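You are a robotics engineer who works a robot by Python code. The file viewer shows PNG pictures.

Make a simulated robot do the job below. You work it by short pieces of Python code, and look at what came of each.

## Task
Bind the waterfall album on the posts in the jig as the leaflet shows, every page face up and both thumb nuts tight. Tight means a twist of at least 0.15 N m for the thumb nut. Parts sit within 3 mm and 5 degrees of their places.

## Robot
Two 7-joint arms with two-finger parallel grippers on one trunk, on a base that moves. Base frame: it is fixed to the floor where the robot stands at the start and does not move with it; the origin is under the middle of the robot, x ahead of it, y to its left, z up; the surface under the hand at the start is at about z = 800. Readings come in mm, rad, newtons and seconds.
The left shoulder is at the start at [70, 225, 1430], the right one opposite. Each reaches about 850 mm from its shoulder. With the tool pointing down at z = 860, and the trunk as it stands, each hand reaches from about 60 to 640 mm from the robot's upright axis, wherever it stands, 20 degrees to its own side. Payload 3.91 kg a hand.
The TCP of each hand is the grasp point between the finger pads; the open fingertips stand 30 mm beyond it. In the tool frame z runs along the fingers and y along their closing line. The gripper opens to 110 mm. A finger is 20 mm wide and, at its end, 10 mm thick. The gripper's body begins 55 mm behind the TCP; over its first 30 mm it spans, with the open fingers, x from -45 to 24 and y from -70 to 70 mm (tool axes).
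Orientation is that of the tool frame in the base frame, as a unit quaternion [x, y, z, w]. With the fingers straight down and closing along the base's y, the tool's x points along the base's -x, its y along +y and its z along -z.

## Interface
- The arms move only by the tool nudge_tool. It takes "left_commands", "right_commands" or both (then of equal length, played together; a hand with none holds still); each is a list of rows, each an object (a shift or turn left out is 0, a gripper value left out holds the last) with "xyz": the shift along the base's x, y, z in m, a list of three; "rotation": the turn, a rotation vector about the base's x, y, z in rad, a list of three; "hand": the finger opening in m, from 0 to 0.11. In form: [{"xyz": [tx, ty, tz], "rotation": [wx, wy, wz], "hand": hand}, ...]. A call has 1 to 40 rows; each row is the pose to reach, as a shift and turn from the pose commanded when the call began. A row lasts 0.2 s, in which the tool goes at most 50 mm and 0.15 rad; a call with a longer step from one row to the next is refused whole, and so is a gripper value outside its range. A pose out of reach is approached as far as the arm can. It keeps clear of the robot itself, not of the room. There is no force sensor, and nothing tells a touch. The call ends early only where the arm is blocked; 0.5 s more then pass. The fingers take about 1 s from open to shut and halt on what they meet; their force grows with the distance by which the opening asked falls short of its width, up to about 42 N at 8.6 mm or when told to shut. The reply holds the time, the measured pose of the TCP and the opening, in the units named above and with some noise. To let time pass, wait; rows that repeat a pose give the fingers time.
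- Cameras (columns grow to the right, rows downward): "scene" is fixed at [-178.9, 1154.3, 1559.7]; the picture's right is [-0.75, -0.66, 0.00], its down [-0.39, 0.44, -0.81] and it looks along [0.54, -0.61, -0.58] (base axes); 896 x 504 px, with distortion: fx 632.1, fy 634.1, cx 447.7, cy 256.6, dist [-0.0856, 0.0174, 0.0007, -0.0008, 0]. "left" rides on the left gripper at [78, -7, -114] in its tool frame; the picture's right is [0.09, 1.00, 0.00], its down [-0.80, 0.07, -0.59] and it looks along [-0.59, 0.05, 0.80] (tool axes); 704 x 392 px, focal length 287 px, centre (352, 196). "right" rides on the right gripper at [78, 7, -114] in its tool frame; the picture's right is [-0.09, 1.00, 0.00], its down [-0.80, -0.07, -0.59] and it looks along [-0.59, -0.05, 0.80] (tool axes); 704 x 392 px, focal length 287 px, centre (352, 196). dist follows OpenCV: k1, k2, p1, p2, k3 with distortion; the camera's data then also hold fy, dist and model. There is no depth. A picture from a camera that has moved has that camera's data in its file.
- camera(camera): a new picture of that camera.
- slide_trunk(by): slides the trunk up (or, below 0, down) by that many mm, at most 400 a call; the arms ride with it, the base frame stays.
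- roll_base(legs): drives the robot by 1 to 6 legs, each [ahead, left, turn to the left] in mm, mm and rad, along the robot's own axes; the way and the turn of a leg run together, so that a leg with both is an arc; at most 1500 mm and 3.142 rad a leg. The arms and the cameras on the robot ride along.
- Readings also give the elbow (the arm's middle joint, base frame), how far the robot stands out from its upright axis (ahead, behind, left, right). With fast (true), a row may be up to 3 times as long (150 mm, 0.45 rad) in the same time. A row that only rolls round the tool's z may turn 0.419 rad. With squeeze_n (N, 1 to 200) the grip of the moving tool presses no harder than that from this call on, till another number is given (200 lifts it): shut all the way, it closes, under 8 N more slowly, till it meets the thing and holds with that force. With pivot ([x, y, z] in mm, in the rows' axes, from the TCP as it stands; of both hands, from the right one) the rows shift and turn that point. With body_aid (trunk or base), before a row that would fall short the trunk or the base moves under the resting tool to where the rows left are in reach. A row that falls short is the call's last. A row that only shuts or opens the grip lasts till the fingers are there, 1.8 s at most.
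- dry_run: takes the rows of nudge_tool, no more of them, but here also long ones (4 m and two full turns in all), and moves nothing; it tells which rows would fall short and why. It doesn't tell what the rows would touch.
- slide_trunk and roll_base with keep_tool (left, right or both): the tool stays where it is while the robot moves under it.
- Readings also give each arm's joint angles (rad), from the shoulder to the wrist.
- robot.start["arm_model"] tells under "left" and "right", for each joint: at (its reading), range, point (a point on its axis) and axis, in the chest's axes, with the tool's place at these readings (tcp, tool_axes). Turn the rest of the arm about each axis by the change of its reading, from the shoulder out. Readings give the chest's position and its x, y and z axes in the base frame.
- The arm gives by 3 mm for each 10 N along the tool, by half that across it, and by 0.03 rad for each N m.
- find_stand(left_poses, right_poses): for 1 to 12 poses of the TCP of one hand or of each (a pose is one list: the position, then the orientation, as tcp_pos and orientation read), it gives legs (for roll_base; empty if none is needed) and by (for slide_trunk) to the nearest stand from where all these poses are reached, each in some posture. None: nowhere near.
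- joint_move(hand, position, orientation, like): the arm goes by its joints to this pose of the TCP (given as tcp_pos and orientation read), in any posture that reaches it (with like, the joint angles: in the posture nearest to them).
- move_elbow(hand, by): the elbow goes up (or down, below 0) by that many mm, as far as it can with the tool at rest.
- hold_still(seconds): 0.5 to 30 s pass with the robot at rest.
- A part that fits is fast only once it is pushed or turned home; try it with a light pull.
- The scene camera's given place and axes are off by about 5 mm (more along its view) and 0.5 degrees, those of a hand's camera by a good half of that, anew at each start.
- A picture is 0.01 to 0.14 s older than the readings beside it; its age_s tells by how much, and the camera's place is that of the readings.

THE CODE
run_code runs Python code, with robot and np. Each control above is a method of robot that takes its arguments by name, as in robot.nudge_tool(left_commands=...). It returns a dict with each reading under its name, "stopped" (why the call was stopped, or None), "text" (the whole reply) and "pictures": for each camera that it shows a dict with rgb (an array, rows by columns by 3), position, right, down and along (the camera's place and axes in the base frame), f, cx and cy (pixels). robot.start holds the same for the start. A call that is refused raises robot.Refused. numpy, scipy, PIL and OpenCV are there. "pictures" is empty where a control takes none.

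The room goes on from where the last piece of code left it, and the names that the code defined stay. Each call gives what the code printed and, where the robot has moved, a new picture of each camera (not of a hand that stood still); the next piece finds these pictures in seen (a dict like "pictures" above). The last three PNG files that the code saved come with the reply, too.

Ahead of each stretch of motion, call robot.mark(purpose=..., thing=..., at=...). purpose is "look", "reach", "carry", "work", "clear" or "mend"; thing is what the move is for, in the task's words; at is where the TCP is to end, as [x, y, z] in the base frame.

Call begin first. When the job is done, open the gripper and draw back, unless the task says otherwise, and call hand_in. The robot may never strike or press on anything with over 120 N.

Request:
begin()

```text
The code runs in /workdir/runs/start0.
clock: 0.0
left_tcp_pos: [356.6, 500.0, 1157.8]
left_orientation: [0.001, 1.0, 0.0, -0.001]
left_opening: 109.9
left_joint angles: [-0.202, 2.264, -0.442, 1.939, -0.709, 0.414, 2.04]
left_elbow: [122.7, 463.2, 1607.8]
right_tcp_pos: [443.7, 19.0, 1027.5]
right_orientation: [0.0, 1.0, 0.0, -0.002]
right_opening: 110.0
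right_joint angles: [0.201, -0.126, -0.572, 1.6, 0.017, -1.834, 0.569]
right_elbow: [143.1, -176.4, 1142.2]
trunk travel left (down, up): [-925.0, 15.0]
robot x, y, heading: [-0.3, -1.0, -0.003]
stands out: [495.0, 265.0, 571.0, 283.0]
chest position: [4.1, 3.0, 1430.3]
chest axes: [[1.0, 0.0, -0.003], [0.0, 1.0, -0.0023], [0.003, 0.0023, 1.0]]
at 0 s; pictures: scene, right, left
```

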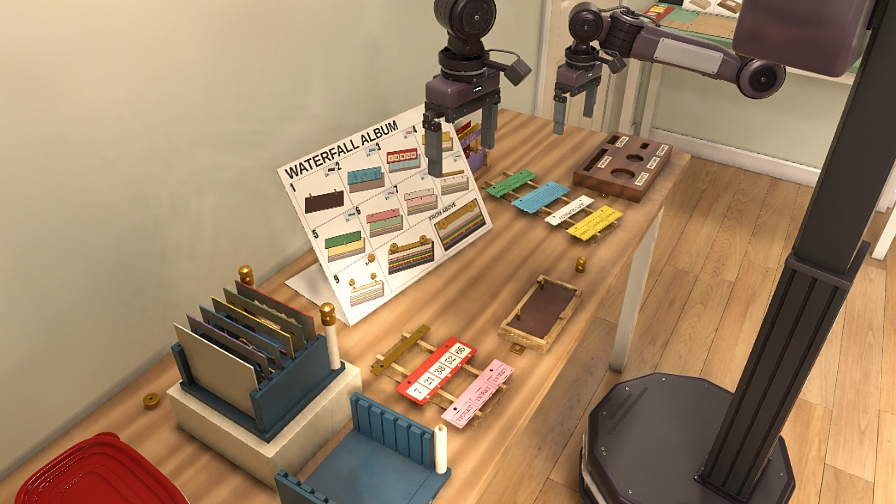

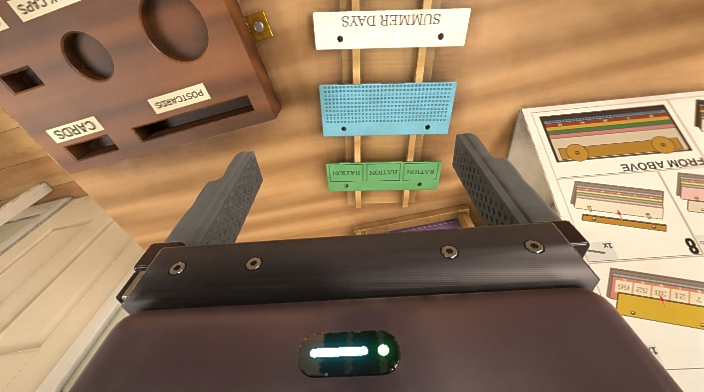

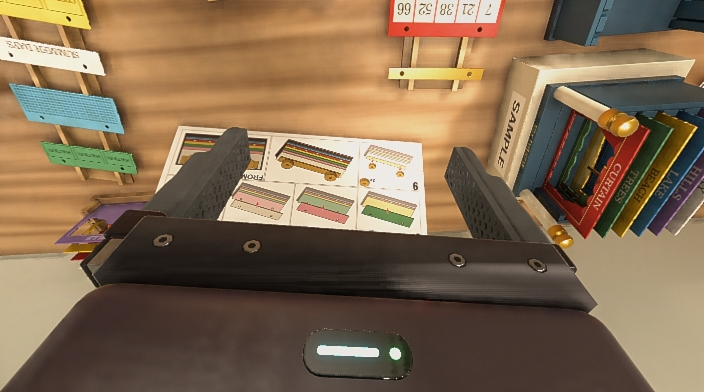

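```python
from PIL import Image
import cv2, json
S=robot.start
print(S.keys())
for k,v in S['pictures'].items():
    print(k,{a:(b if a!='rgb' else b.shape) for a,b in v.items()})
print(S['arm_model'])
def crop(p,box,s=4,name='c.png'):
    im=Image.fromarray(p['rgb'] if isinstance(p,dict) else p).crop(box)
    im=im.resize((int(im.width*s),int(im.height*s)),Image.LANCZOS); im.save(name); return im
sc=S['pictures']['scene']
crop(sc,(270,95,500,335),5,'a.png')
crop(sc,(360,230,620,440),5,'b.png')
crop(sc,(440,110,690,260),5,'c.png')
```

```text
dict_keys(['stopped', 'text', 'clock', 'left_tcp_pos', 'left_orientation', 'left_opening', 'left_joint angles', 'left_elbow', 'right_tcp_pos', 'right_orientation', 'right_opening', 'right_joint angles', 'right_elbow', 'trunk travel left (down, up)', 'robot x, y, heading', 'stands out', 'chest position', 'chest axes', 'pictures', 'arm_model'])
scene {'position': array([-178.9, 1154.3, 1559.7]), 'right': array([-0.7506, -0.6608,  0.    ]), 'down': array([-0.3858,  0.4382, -0.8119]), 'along': array([ 0.5365, -0.6094, -0.5838]), 'f': 632.1, 'cx': 447.7, 'cy': 256.6, 'fy': 634.1, 'dist': array([-0.0856,  0.0174,  0.0007, -0.0008,  0.    ]), 'model': 'radial', 'age_s': 0.099, 'rgb': (504, 896, 3)}
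right {'position': array([ 365.9,   29.4, 1140.7]), 'right': array([ 0.0888,  0.996 , -0.    ]), 'down': array([ 0.8021, -0.0716,  0.5929]), 'along': array([ 0.5906, -0.0527, -0.8053]), 'f': 286.7, 'cx': 352.0, 'cy': 196.0, 'age_s': 0.118, 'rgb': (392, 704, 3)}
left {'position': array([ 277.8,  495.6, 1271.4]), 'right': array([-0.0875,  0.9962, -0.0016]), 'down': array([0.8015, 0.0714, 0.5938]), 'along': array([ 0.5916,  0.0507, -0.8046]), 'f': 286.7, 'cx': 352.0, 'cy': 196.0, 'age_s': 0.118, 'rgb': (392, 704, 3)}
{'left': {'at': [-0.20193, 2.26282, -0.44192, 1.93871, -0.70791, 0.41312, 2.03959], 'range': [[-1.15192, 2.96706], [-0.40143, 2.56563], [-2.56563, 2.56563], [0.03491, 2.51327], [-1.46608, 1.46608], [-2.00713, 2.00713], [-3.00197, 3.00197]], 'point': [[65.7, 151.8, 0.7], [65.7, 221.8, 0.9], [77.1, 290.9, 57.4], [120.0, 457.8, 179.1], [333.6, 468.2, -10.3], [347.5, 495.2, -78.9], [347.8, 495.4, -133.9]], 'axis': [[0.0, -1.0, -0.0023], [0.9803, 0.0005, -0.1977], [-0.1261, -0.7685, -0.6273], [-0.5568, 0.5782, -0.5964], [-0.413, -0.8156, -0.4052], [-0.8917, 0.4527, -0.0025], [-0.004, -0.0024, 1.0]], 'slides': [False, False, False, False, False, False, False], 'tcp': [348.3, 495.7, -268.9], 'tool_axes': [[-1.0, 0.0011, -0.004], [0.001, 1.0, 0.0024], [0.004, 0.0024, -1.0]]}, 'right': {'at': [0.20001, -0.12566, -0.57299, 1.60117, 0.01728, -1.83452, 0.56863], 'range': [[-1.15192, 2.96706], [-0.40143, 2.56563], [-2.56563, 2.56563], [0.03491, 2.51327], [-1.46608, 1.46608], [-2.00713, 2.00713], [-3.00197, 3.00197]], 'point': [[65.7, -158.2, 0.0], [65.7, -228.2, -0.1], [83.7, -216.8, -87.6], [141.9, -179.2, -286.8], [375.2, -24.4, -230.2], [436.1, 14.5, -210.2], [436.4, 14.7, -265.2]], 'axis': [[0.0, -1.0, -0.0023], [-0.9795, 0.0004, -0.2016], [0.2, 0.1275, -0.9715], [0.5522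, -0.8337, 0.0043], [0.2244, 0.1437, -0.9638], [0.5383, -0.8427, -0.0003], [0.005, 0.0035, -1.0]], 'slides': [False, False, False, False, False, False, False], 'tcp': [437.1, 15.2, -400.2], 'tool_axes': [[-1.0, 0.0001, -0.005], [0.0001, 1.0, 0.0035], [0.005, 0.0035, -1.0]]}}
at 0 s; pictures: a.png, b.png, c.png
```

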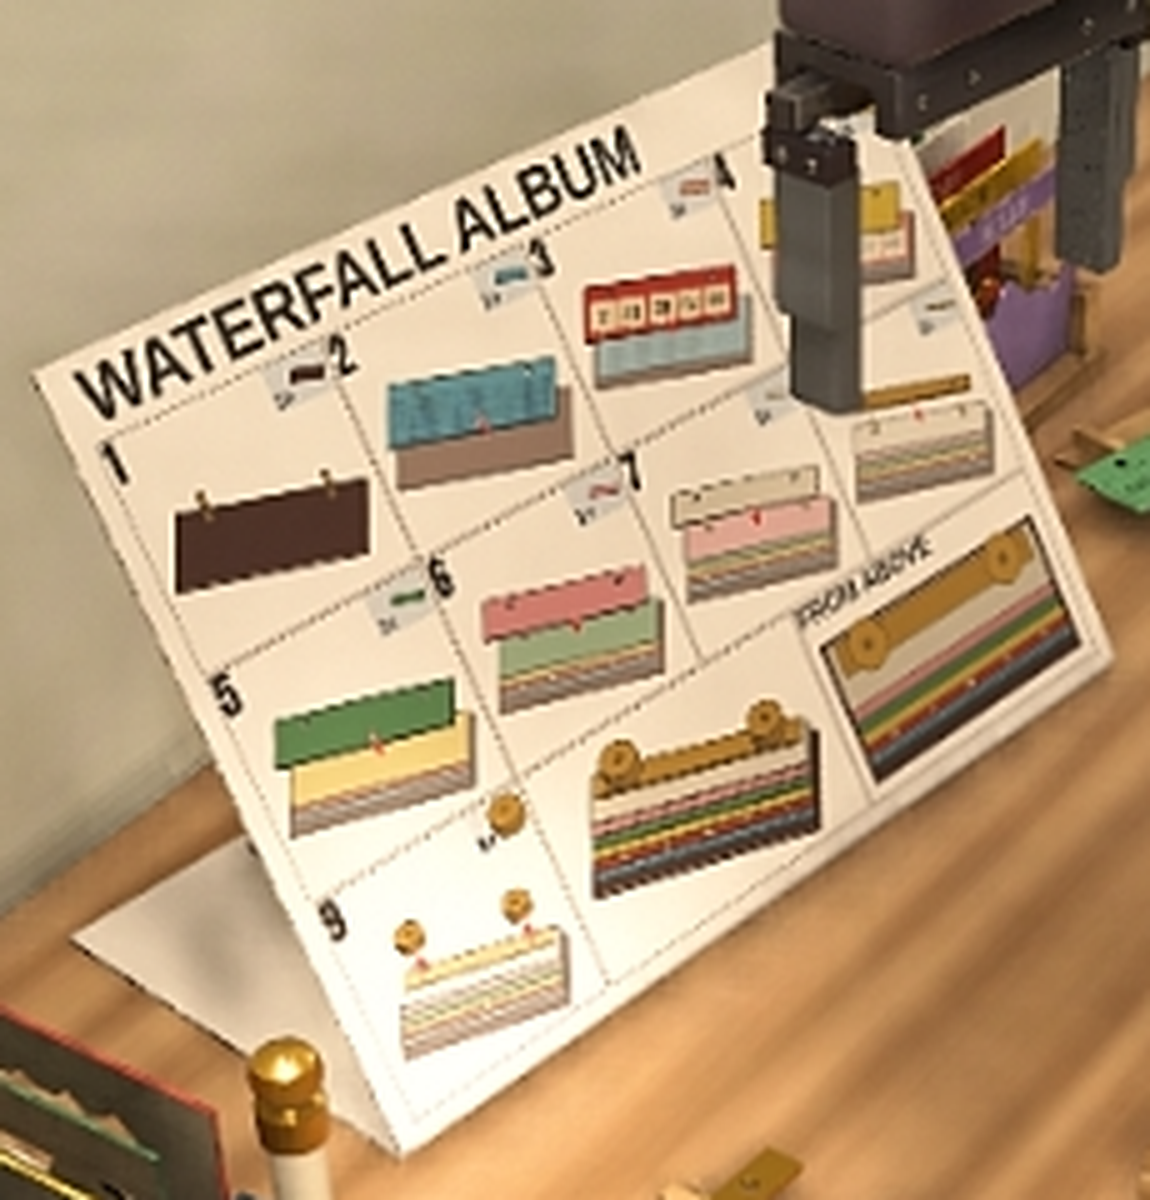

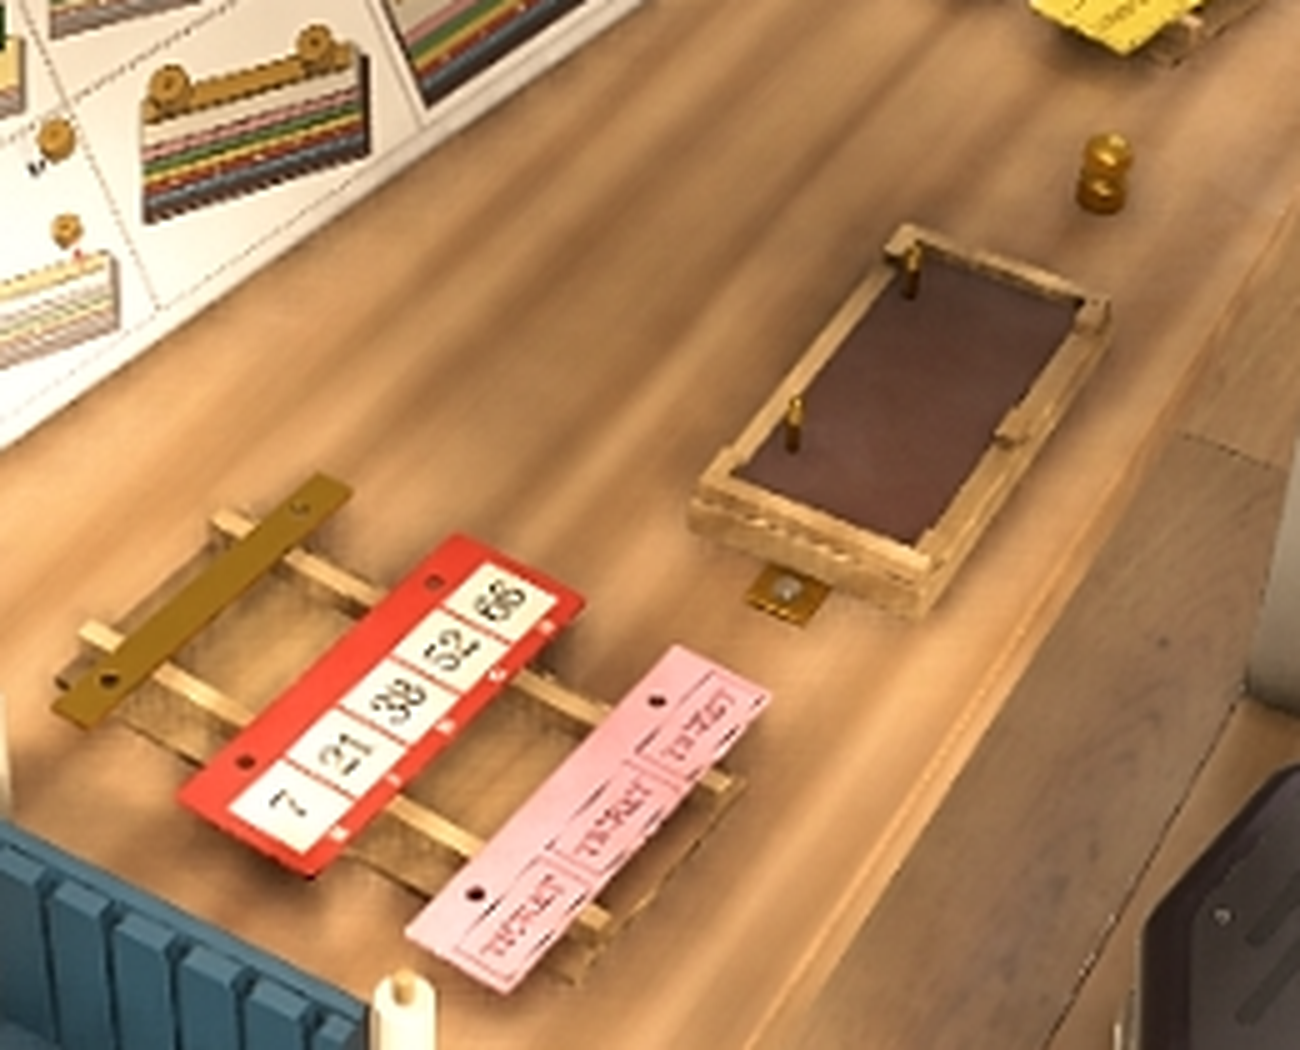

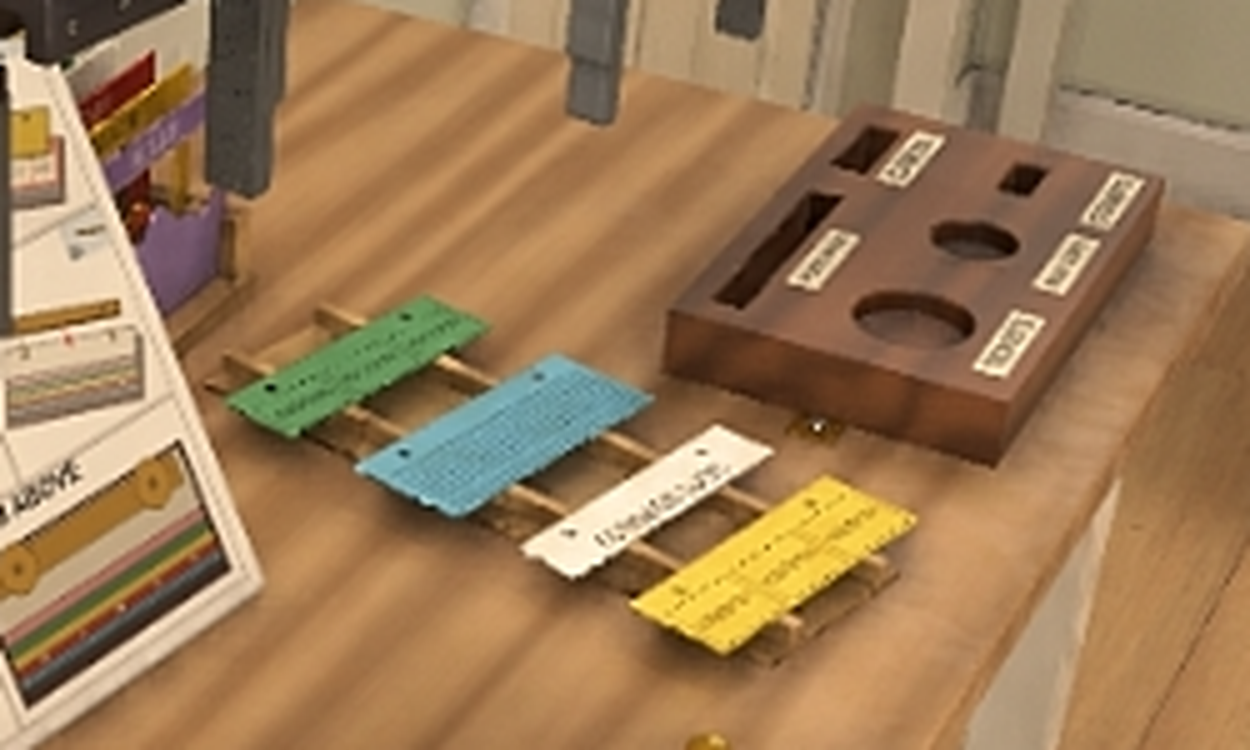

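```python
L=S['pictures']['left']; R=S['pictures']['right']
crop(sc,(100,250,380,504),4,'a.png')
crop(L,(0,0,240,280),4,'b.png')
crop(R,(290,0,704,392),3,'c.png')
```

```text
at 0 s; pictures: a.png, b.png, c.png
```

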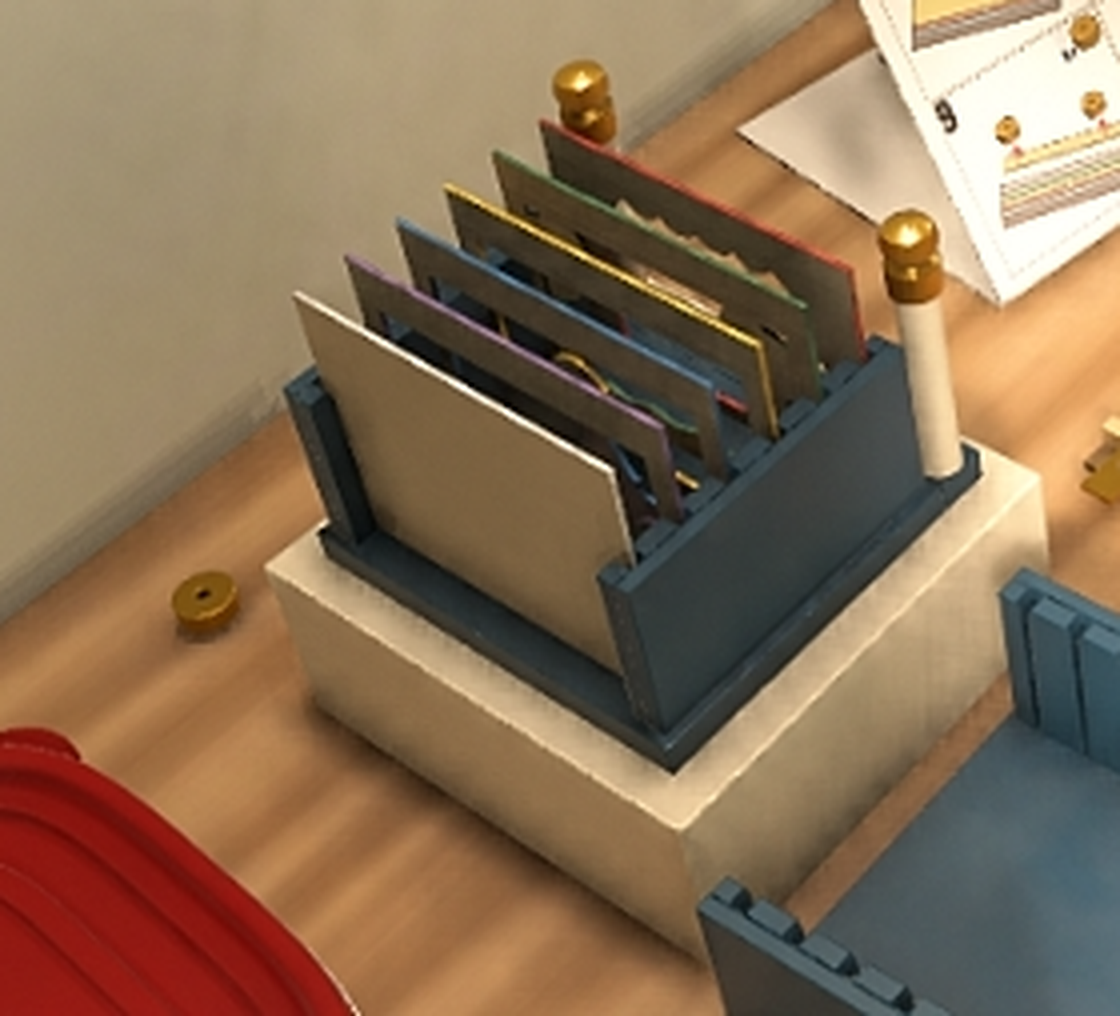

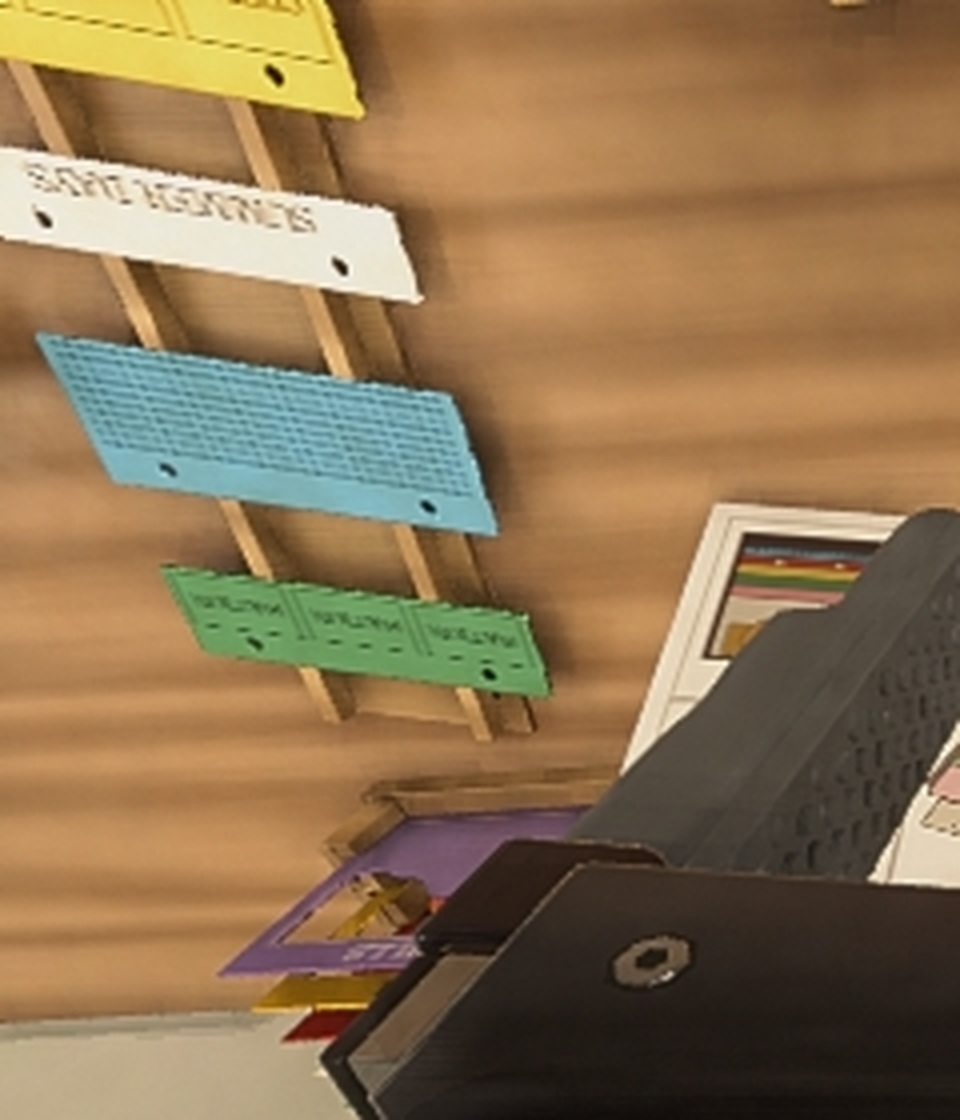

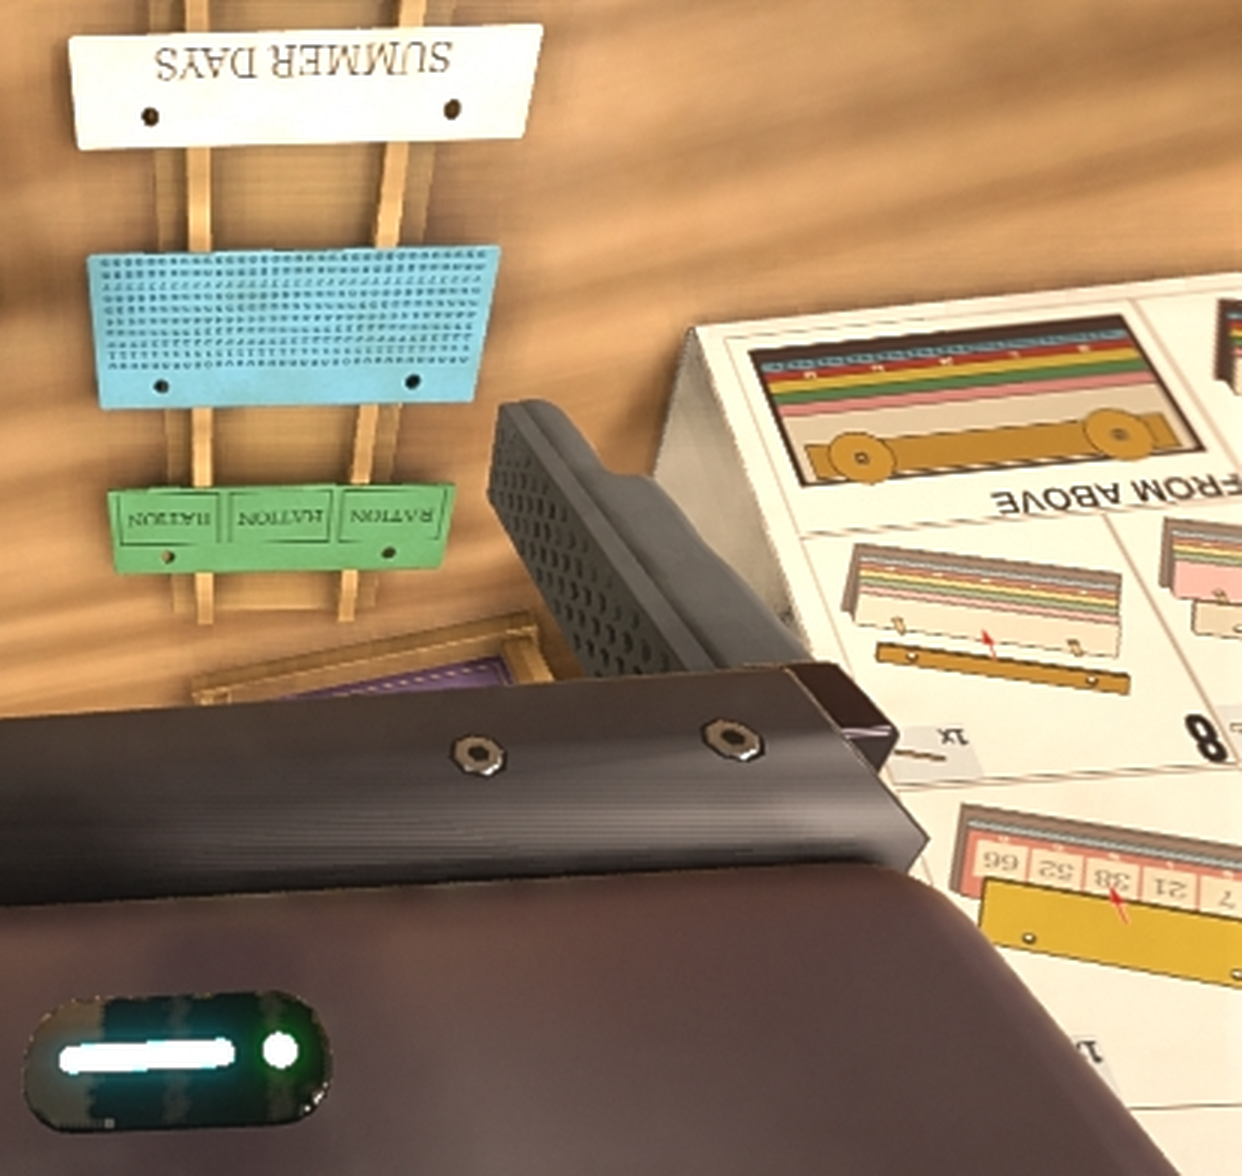

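```python
from scipy.spatial.transform import Rotation as Rot
from scipy.optimize import least_squares
np.set_printoptions(precision=1,suppress=True,linewidth=160)
def axes(p):
    M=np.array([p['right'],p['down'],p['along']],float)
    U,_,V=np.linalg.svd(M); return U@V
def Kmat(p): return np.array([[p['f'],0,p['cx']],[0,p.get('fy',p['f']),p['cy']],[0,0,1.]])
def ray(p,uv):
    uv=np.array(uv,float).reshape(-1,1,2)
    n=cv2.undistortPoints(uv,Kmat(p),np.array(p.get('dist',np.zeros(5)),float)).reshape(-1,2)
    d=np.c_[n,np.ones(len(n))]@axes(p)
    return d/np.linalg.norm(d,axis=1,keepdims=True)
def onz(p,uv,z):
    d=ray(p,uv); o=np.array(p['position'],float)
    return np.squeeze(o+d*((z-o[2])/d[:,2:3]))
def proj(p,X):
    X=np.array(X,float).reshape(-1,3); c=(X-p['position'])@axes(p).T
    uv,_=cv2.projectPoints(c,np.zeros(3),np.zeros(3),Kmat(p),np.array(p.get('dist',np.zeros(5)),float))
    return np.squeeze(uv)
def tri(obs):
    A=np.zeros((3,3));b=np.zeros(3)
    for p,uv in obs:
        d=ray(p,uv)[0];P=np.eye(3)-np.outer(d,d);A+=P;b+=P@np.array(p['position'])
    X=np.linalg.solve(A,b)
    return X,[np.round(proj(p,X)-np.array(uv),1) for p,uv in obs]
def c2(box,s,uv): return (box[0]+(uv[0]+.5)/s-.5, box[1]+(uv[1]+.5)/s-.5)
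bs=(440,110);bl=(0,0);br=(290,0)
pts={'blue h1':((404,453),(428,506),(413,381)),'blue h2':((538,376),(167,470),(161,386)),
'green h1':((270,387),(489,674),(389,552)),'green h2':((405,317),(255,643),(168,556)),
'white h1':((570,533),(340,266),(452,109)),'white h2':((702,452),(43,218),(150,116))}
for k,(a,b,c) in pts.items():
    print(k,tri([(sc,c2(bs,5,a)),(L,c2(bl,4,b)),(R,c2(br,3,c))]), tri([(L,c2(bl,4,b)),(R,c2(br,3,c))])[0])
print('nut',onz(sc,(151,400),810))
bb=(360,230)
for k,uv in {'post1 base':(793,448),'post2 base':(911,296),'red h1':(245,762),'red h2':(433,582),'pink h1':(475,893),'pink h2':(657,701),'bar h1':(109,680),'bar h2':(300,508),'finial':(1102,200)}.items():
    print(k,onz(sc,c2(bb,5,uv),820))
def topdown(p,x0,x1,y0,y1,z,s=1.0):
    xs=np.arange(x1,x0,-1/s);ys=np.arange(y1,y0,-1/s)
    Y,X=np.meshgrid(ys,xs);P=np.stack([X,Y,np.full_like(X,z)],-1).reshape(-1,3)
    c=(P-p['position'])@axes(p).T
    x=c[:,0]/c[:,2];y=c[:,1]/c[:,2]
    if 'dist' in p:
        k1,k2,p1,p2,k3=p['dist'];r2=x*x+y*y;g=1+k1*r2+k2*r2*r2
        x,y=x*g+2*p1*x*y+p2*(r2+2*x*x),y*g+p1*(r2+2*y*y)+2*p2*x*y
    u=p['f']*x+p['cx'];v=p.get('fy',p['f'])*y+p['cy'];u[c[:,2]<=0]=-10
    return cv2.remap(p['rgb'],u.reshape(X.shape).astype('f4'),v.reshape(X.shape).astype('f4'),cv2.INTER_CUBIC)
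def grid(im,x0,x1,y0,y1,s,step):
    im=im.copy()
    for x in np.arange(np.ceil(x0/step)*step,x1,step):
        r=int(round((x1-x)*s));cv2.line(im,(0,r),(12,r),(255,255,255),1);cv2.putText(im,str(int(x)),(14,r+4),0,0.4,(255,255,255))
        for y in np.arange(np.ceil(y0/step)*step,y1,step):
            c=int(round((y1-y)*s));cv2.drawMarker(im,(c,r),(0,255,255),0,5,1)
    for y in np.arange(np.ceil(y0/step)*step,y1,step):
        c=int(round((y1-y)*s));cv2.putText(im,str(int(y)),(c-12,12),0,0.4,(255,255,255))
    return im
Image.fromarray(grid(topdown(sc,100,900,-400,1200,800,0.9),100,900,-400,1200,0.9,100)).save('a.png')
```

```text
blue h1 (array([509.4, 107.5, 821.1]), [array([4. , 1.6]), array([2.6, 4.5]), array([1.5, 1.5])]) [504.7 105.4 820.8]
blue h2 (array([501.8,   9.5, 823.3]), [array([4. , 1.4]), array([2.7, 4.7]), array([2.1, 1.5])]) [497.4   7.1 822. ]
green h1 (array([591.2, 101.7, 821.2]), [array([4., 2.]), array([2.4, 3.8]), array([1., 2.])]) [585.   99.9 821.8]
green h2 (array([583.8,   3.2, 821.8]), [array([4. , 1.8]), array([2.6, 4.1]), array([1.4, 1.8])]) [577.7   1.9 822.2]
white h1 (array([415.1, 114.4, 821.7]), [array([4. , 1.3]), array([2.8, 5.3]), array([2.4, 1.3])]) [411.2 112.  819.9]
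white h2 (array([407.8,  16.4, 823. ]), [array([3.9, 1. ]), array([3.2, 5.7]), array([2.9, 0.8])]) [404.2  13.1 819.7]
nut [605.8 968.4 810. ]
post1 base [282.7 441.5 820. ]
post2 base [300.2 342.9 820. ]
red h1 [324.1 676.2 820. ]
red h2 [333.5 576.1 820. ]
pink h1 [234.8 668.5 820. ]
pink h2 [242.9 569.6 820. ]
bar h1 [382.1 679.7 820. ]
bar h2 [392.1 579.  820. ]
finial [277.8 243.6 820. ]
at 0 s; pictures: a.png
```

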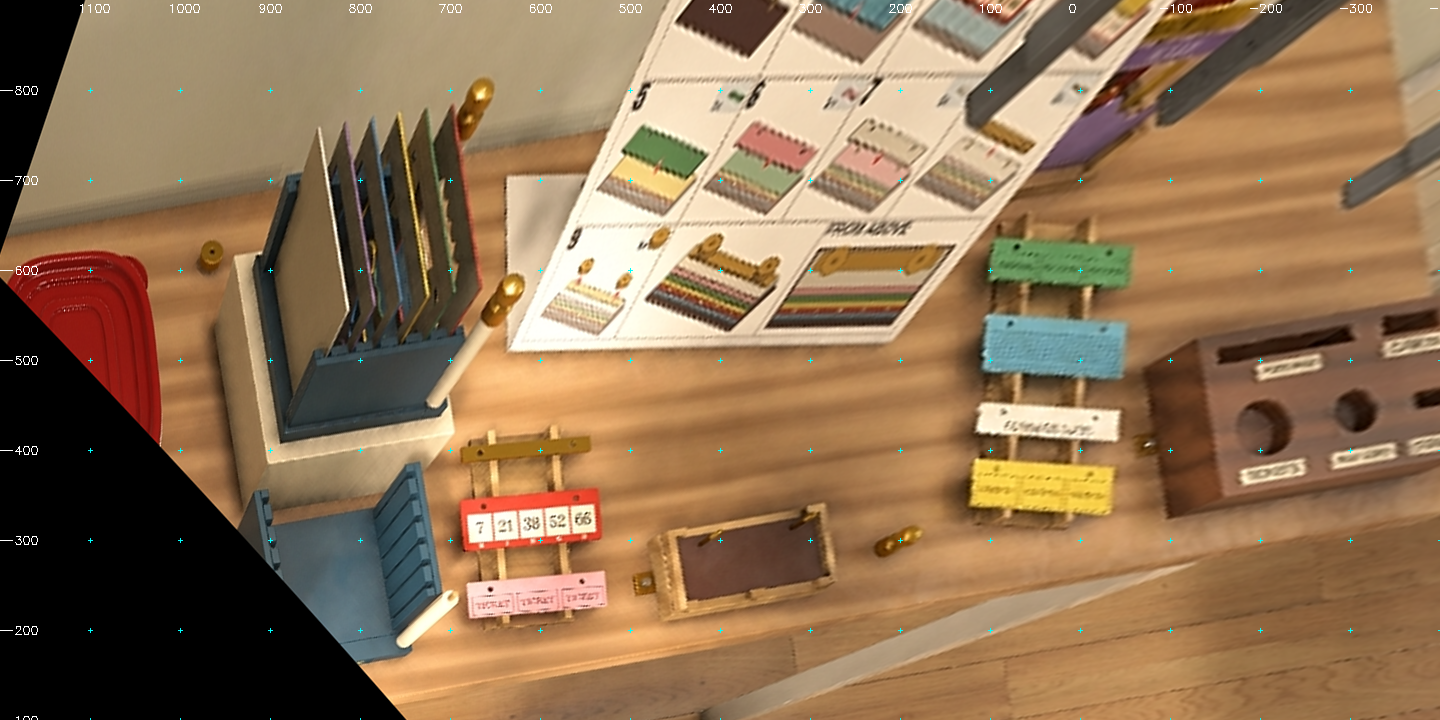

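```python
crop(L,(352,0,704,300),4,'a.png')
crop(R,(0,0,352,300),4,'b.png')
crop(sc,(420,0,896,260),3,'c.png')
```

```text
at 0 s; pictures: a.png, b.png, c.png
```

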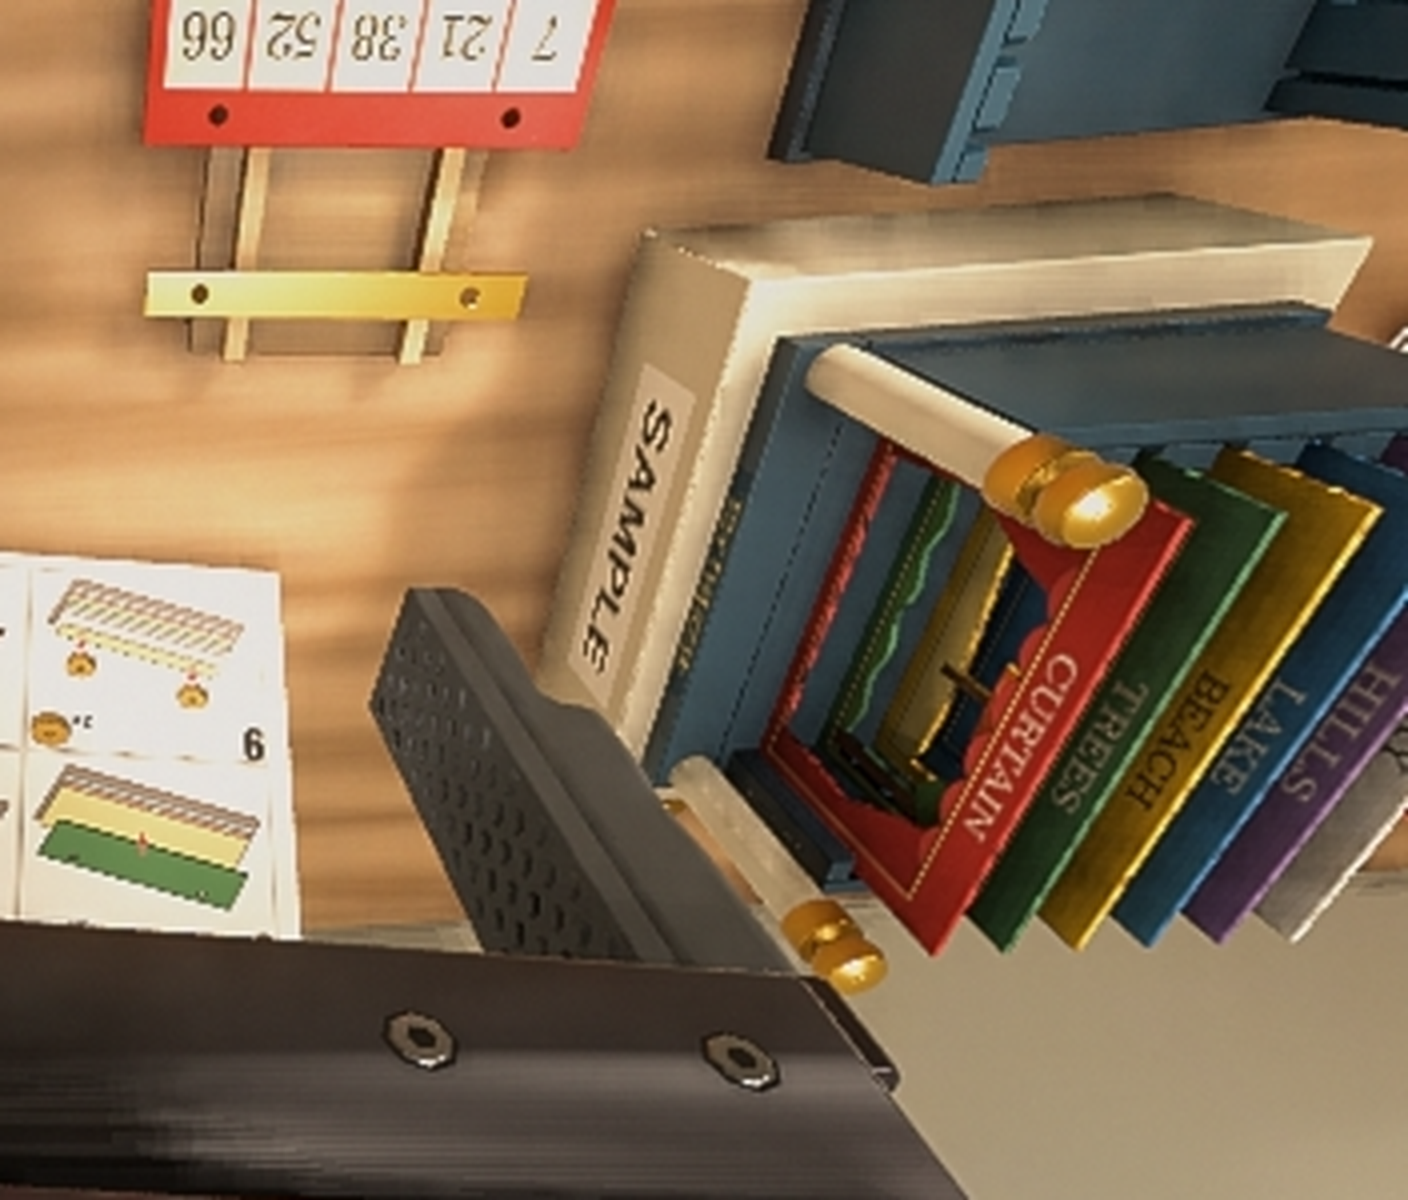

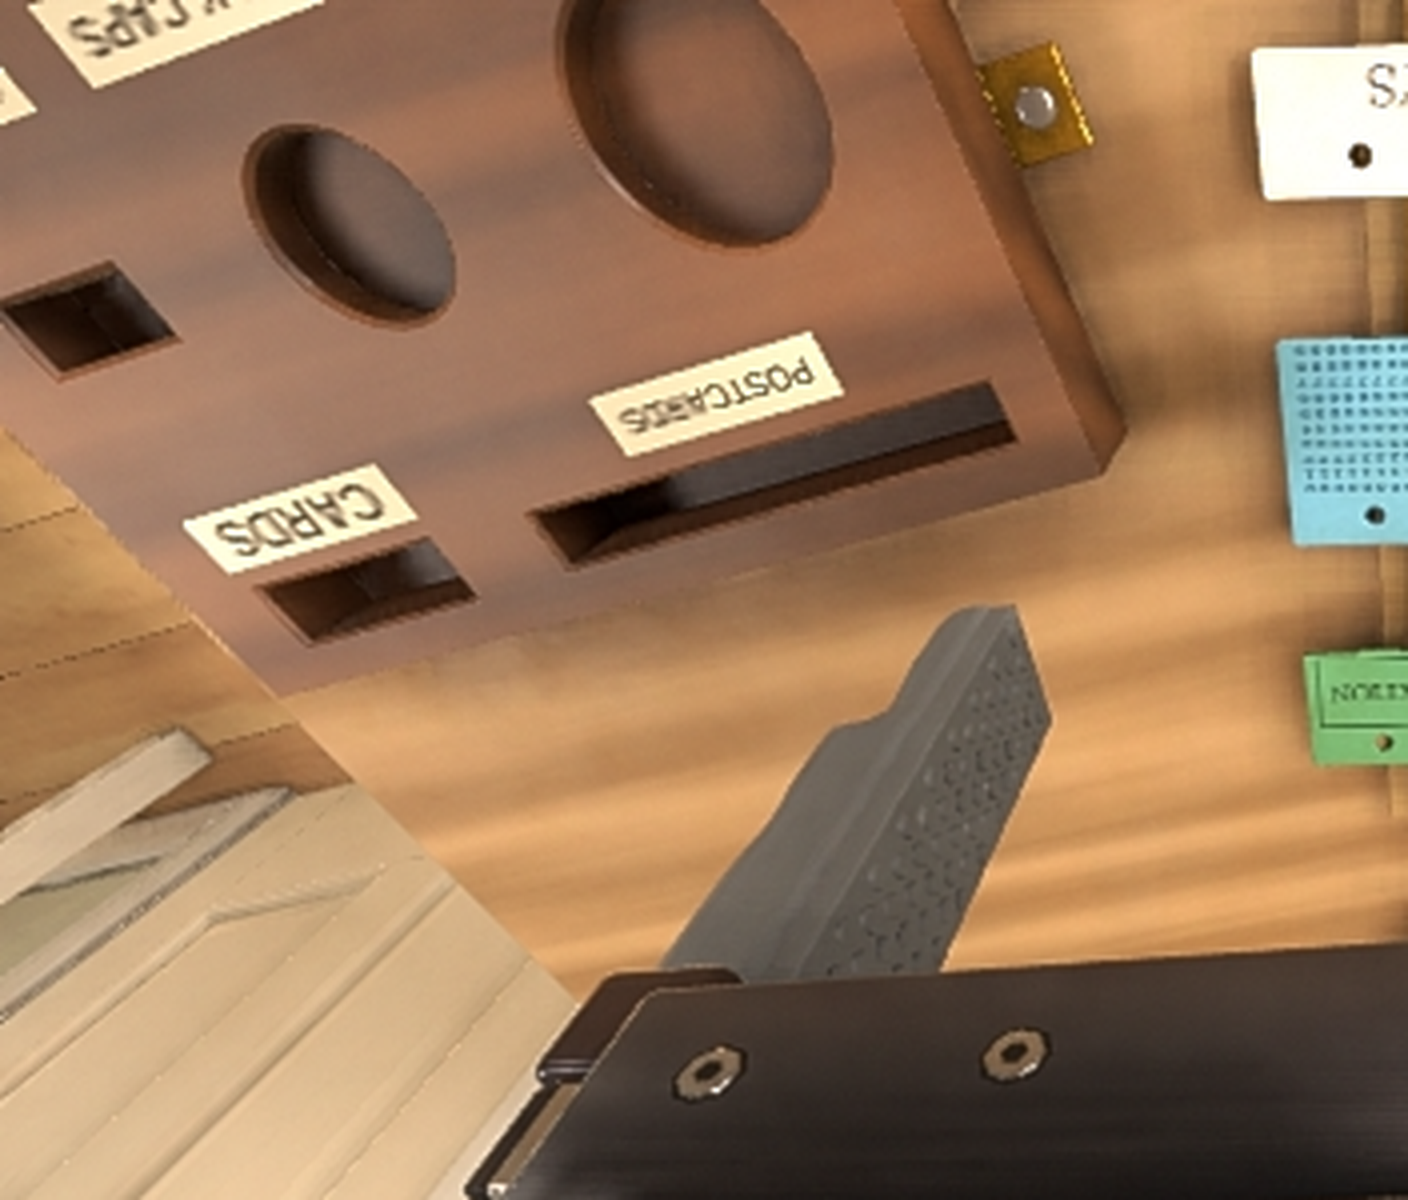

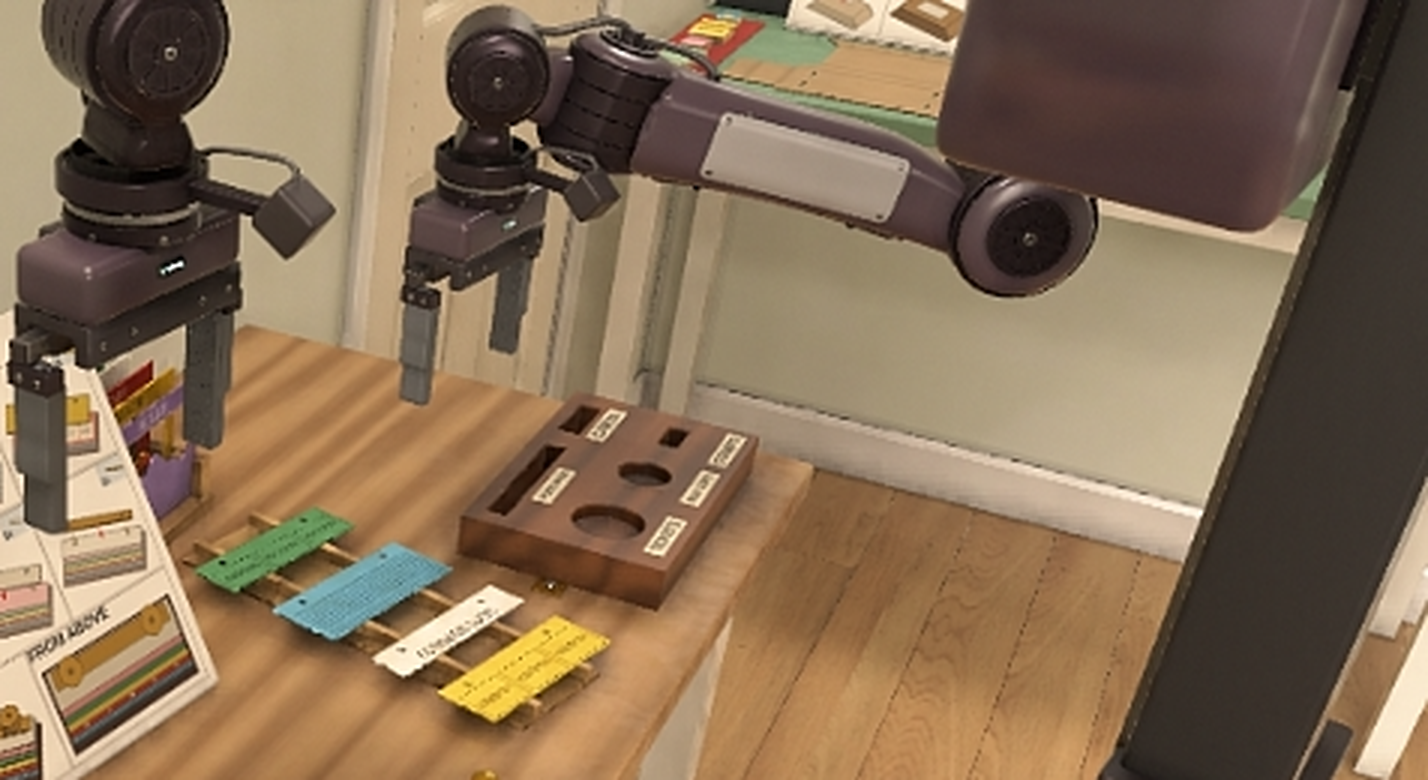

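```python
crop(L,(495,180,555,230),14,'a.png')
print('brass bit',onz(L,(519,200.5),810))
bL=(352,0)
for k,(a,b) in {'red h1':((245,762),(511,118)),'red h2':((433,582),(218,115)),'bar h1':((109,680),(470,297)),'bar h2':((300,508),(200,293))}.items():
    print(k,tri([(sc,c2(bb,5,a)),(L,c2(bL,4,b))]), onz(L,c2(bL,4,b),821))
bS=(100,250)
for k,(a,b) in {'finial near':((910,235),(1095,500)),'finial far':((582,85),(855,965)),'red top near':((852,268),(1195,520)),'red top far':((543,122),(935,955)),'ped near-right top':((1042,480),(752,280)),'ped near-left top':((678,826),(1372,240))}.items():
    print(k,tri([(sc,c2(bS,4,a)),(L,c2(bL,4,b))]))
AM=S['arm_model']
def fk(side,q,full=False):
    m=AM[side];Rm=np.eye(3);t=np.zeros(3);P=[]
    for i in range(7):
        p=np.array(m['point'][i]);a=np.array(m['axis'][i]);a=a/np.linalg.norm(a)
        P.append(Rm@p+t)
        Ri=Rot.from_rotvec(a*(q[i]-m['at'][i])).as_matrix()
        t=Rm@(p-Ri@p)+t;Rm=Rm@Ri
    T=Rm@np.array(m['tcp'])+t;A=Rm@np.array(m['tool_axes']).T
    return (T,A,np.array(P)) if full else (T,A)
def Rdown(yaw):
    # yaw 0: tool x along -x, y along +y ; yaw = turn about base z
    return Rot.from_euler('z',yaw)*Rot.from_quat([0,1,0,0])
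def ik(side,pos,Rt,q0,chest,head):
    Rc=Rot.from_euler('z',head).as_matrix()
    pc=Rc.T@(np.array(pos)-chest);Ac=Rc.T@Rt.as_matrix()
    rg=np.array(AM[side]['range'])
    def f(q):
        T,A=fk(side,q)
        return np.r_[T-pc,300*Rot.from_matrix(A@Ac.T).as_rotvec(),0.5*(q-q0),3*((q-rg.mean(1))/(rg[:,1]-rg[:,0])*2)**3]
    r=least_squares(f,np.clip(q0,rg[:,0]+1e-3,rg[:,1]-1e-3),bounds=(rg[:,0],rg[:,1]))
    return r.x,np.linalg.norm(r.fun[:6])
d=np.radians
def P7(pos,yaw): return list(map(float,pos))+list(map(float,Rdown(yaw).as_quat()))
for sl,sr in [(1,1),(1,-1),(-1,1),(-1,-1)]:
    lp=[P7((315,625,848),d(5+90*sl)),P7((228,618,848),d(5+90*sl)),P7((388,628,848),d(5+90*sl)),P7((275,388,850),d(10+90*sl))]
    rp=[P7((485,58,848),d(-4+90*sr)),P7((572,52,848),d(-4+90*sr)),P7((335,68,848),d(-4+90*sr)),P7((275,388,850),d(10+90*sr))]
    print(sl,sr,robot.find_stand(left_poses=lp,right_poses=rp)['text'])
```

```text
brass bit [598.4 861.9 810. ]
red h1 (array([316.6, 675.5, 822. ]), [array([3.7, 1.2]), array([1.2, 4.6])]) [311.5 672.4 821. ]
red h2 (array([324.9, 575.9, 823.2]), [array([3.9, 0.9]), array([1.8, 5. ])]) [319.4 572.6 821. ]
bar h1 (array([373.9, 680.1, 822.6]), [array([3.3, 1.4]), array([1. , 3.8])]) [369.1 677.4 821. ]
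bar h2 (array([381.9, 580.4, 824.1]), [array([3.7, 1.3]), array([1.6, 4.5])]) [376.5 577.4 821. ]
finial near (array([ 368.1,  773.6, 1005.4]), [array([2.6, 2. ]), array([1. , 4.4])])
finial far (array([ 526.2,  799.5, 1004.5]), [array([1.4, 1.7]), array([0.6, 2.4])])
red top near (array([ 369.1,  798.5, 1007.2]), [array([1.9, 1.6]), array([0.7, 3.3])])
red top far (array([ 518.2,  821.8, 1005. ]), [array([1.1, 1.4]), array([0.5, 2. ])])
ped near-right top (array([348.3, 744.5, 880.6]), [array([2.9, 1.5]), array([0.8, 3.7])])
ped near-left top (array([319.3, 928.8, 884.3]), [array([3.1, 1.9]), array([0.6, 3.7])])
1 1 legs: [[75.0, 225.0, 0.0]]
by: -100.0
1 -1 legs: [[150.0, 225.0, 0.0]]
by: -100.0
-1 1 legs: [[75.0, 225.0, 0.0]]
by: -100.0
-1 -1 legs: [[150.0, 225.0, 0.0]]
by: -100.0
at 0 s; pictures: scene, a.png
```

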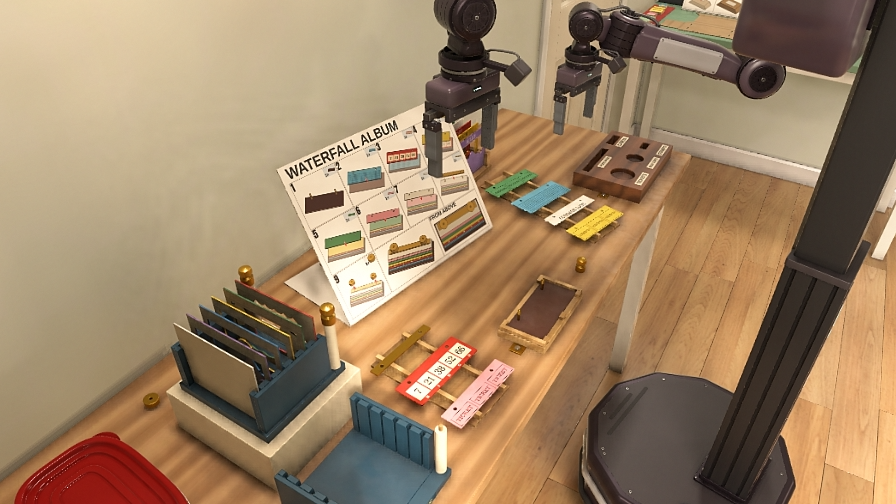

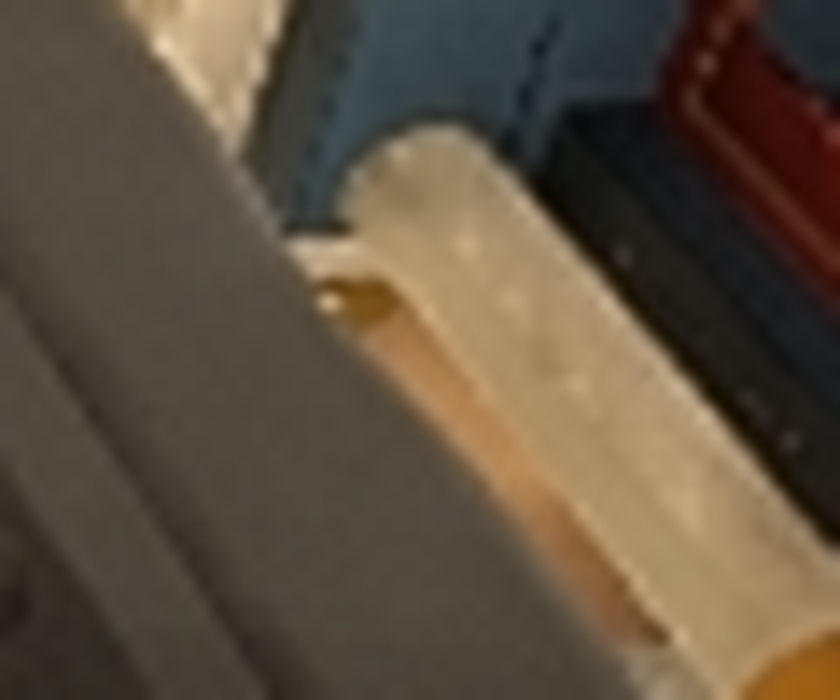

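```python
np.set_printoptions(precision=2,suppress=True,linewidth=160)
qR=np.array(S['right_joint angles']);qL=np.array(S['left_joint angles'])
print(fk('right',qR)[0]+S['chest position'],fk('left',qL)[0]+S['chest position'])
for bx,by,hd,cz in [(-60,280,0.0,1300),(-40,300,0.0,1330),(-60,300,0.1,1280)]:
    ch=np.array([bx+4,by+3,cz]);print('stand',bx,by,hd,cz)
    for name,side,pos,yaw in [('blue','right',(485,58,848),86),('green','right',(572,52,848),86),('yellow','right',(335,68,848),86),('jig','right',(275,388,850),100),
                          ('red','left',(300,625,848),95),('bar','left',(375,628,848),95),('pink','left',(218,618,848),95),('jig','left',(275,388,850),100),('jig','left',(275,388,850),-80),('pink','left',(218,618,848),-85)]:
        q0=qR if side=='right' else np.array([0.2,0.3,0.3,1.6,0,1.5,-0.5])
        q0=q0.copy()
        best=None
        for j7 in (-2,0,2):
            q0[6]=j7
            q,e=ik(side,pos,Rdown(d(yaw)),q0,ch,hd)
            if best is None or e<best[1]-0.5: best=(q,e)
        q,e=best
        el=Rot.from_euler('z',hd).apply(fk(side,q,True)[2][3])+ch
        print(' ',name,side,yaw,q,round(e,1),el.round())
```

```text
[ 441.73   18.06 1030.14] [ 352.03  498.83 1161.64]
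stand -60 280 0.0 1300
  blue right 86 [ 0.32  0.   -0.01  1.34  0.02 -1.67 -1.51] 0.0 [ 125.   56. 1022.]
  green right 86 [ 0.77  0.1  -0.03  0.69 -0.69 -1.43 -0.86] 0.0 [ 232.   26. 1099.]
  yellow right 86 [-0.16  0.09 -0.16  1.9   0.36 -1.74 -1.69] 0.0 [ -18.   32. 1001.]
  jig right 100 [ 0.12 -0.11 -0.97  1.55  0.29 -1.72 -1.05] 0.0 [  59.  105. 1007.]
  red left 95 [-1.15  2.37  0.15  1.93 -0.43 -0.02 -2.15] 0.2 [ 216.  711. 1372.]
  bar left 95 [-1.15  2.57  0.1   1.75 -0.31  0.18 -2.04] 14.8 [ 249.  666. 1387.]
  pink left 95 [-1.1   2.12  0.11  2.13 -0.52 -0.25 -2.28] 0.1 [ 159.  760. 1355.]
  jig left 100 [-1.15  2.57  0.51  2.22 -0.57 -0.13 -1.6 ] 89.3 [ 251.  660. 1391.]
  jig left -80 [ 1.31  0.57 -1.96  1.93 -1.14 -0.38  1.49] 0.0 [ 261.  652. 1227.]
  pink left -85 [ 0.3   1.43 -0.97  2.09 -1.03 -0.44  0.57] 0.0 [  38.  799. 1248.]
stand -40 300 0.0 1330
  blue right 86 [ 0.26  0.01  0.08  1.35 -0.23 -1.61 -1.35] 0.0 [ 126.   69. 1045.]
  green right 86 [ 0.68  0.14 -0.03  0.74 -0.69 -1.38 -0.89] 0.0 [ 234.   35. 1113.]
  yellow right 86 [-0.24  0.04 -0.07  1.88  0.31 -1.64 -1.74] 0.0 [ -23.   65. 1034.]
  jig right 100 [ 0.05 -0.04 -0.97  1.59  0.25 -1.65 -1.03] 0.0 [  57.  104. 1032.]
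  red left 95 [-1.15  2.55  0.    2.   -0.22 -0.07 -2.02] 25.1 [ 265.  692. 1415.]
  bar left 95 [-1.15  2.57  0.09  1.84 -0.28  0.09 -2.01] 38.7 [ 268.  687. 1416.]
  pink left 95 [-1.15  2.24  0.01  2.16 -0.33 -0.29 -2.24] 21.4 [ 207.  760. 1389.]
  jig left 100 [-1.15  2.57  0.47  2.26 -0.5  -0.17 -1.61] 121.0 [ 271.  680. 1420.]
  jig left -80 [-0.29  0.17 -0.52  1.96  0.1  -1.62 -0.96] 0.0 [ -37.  567. 1041.]
  pink left -85 [ 0.19  1.36 -0.97  2.07 -0.95 -0.54  0.54] 0.0 [  56.  815. 1255.]
stand -60 300 0.1 1280
  blue right 86 [ 0.25  0.05  0.11  1.49  0.13 -1.75 -1.65] 0.0 [128.  74. 995.]
  green right 86 [ 0.61  0.13  0.21  0.98 -0.58 -1.6  -1.07] 0.0 [ 221.   60. 1047.]
  yellow right 86 [-0.24  0.09 -0.    2.01  0.41 -1.79 -1.78] 0.0 [-16.  51. 985.]
  jig right 100 [ 0.09  0.01 -0.91  1.73  0.33 -1.8  -1.06] 0.0 [ 70. 101. 982.]
  red left 95 [-1.15  2.53  0.26  1.93 -0.48  0.02 -2.06] 0.2 [ 205.  720. 1366.]
  bar left 95 [-1.15  2.57  0.32  1.76 -0.5   0.18 -2.09] 24.1 [ 211.  711. 1368.]
  pink left 95 [-1.15  2.28  0.28  2.16 -0.6  -0.21 -2.16] 0.1 [ 154.  772. 1346.]
  jig left 100 [-1.15  2.57  0.65  2.24 -0.65 -0.09 -1.63] 109.7 [ 213.  707. 1372.]
  jig left -80 [-0.13  0.14 -0.62  1.97  0.19 -1.79 -1.05] 0.0 [-36. 558. 982.]
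  pink left -85 [ 0.89  1.28 -1.48  2.11 -1.16 -0.43  0.71] 0.0 [  41.  819. 1218.]
at 0 s; pictures: none, as the robot has not moved
```

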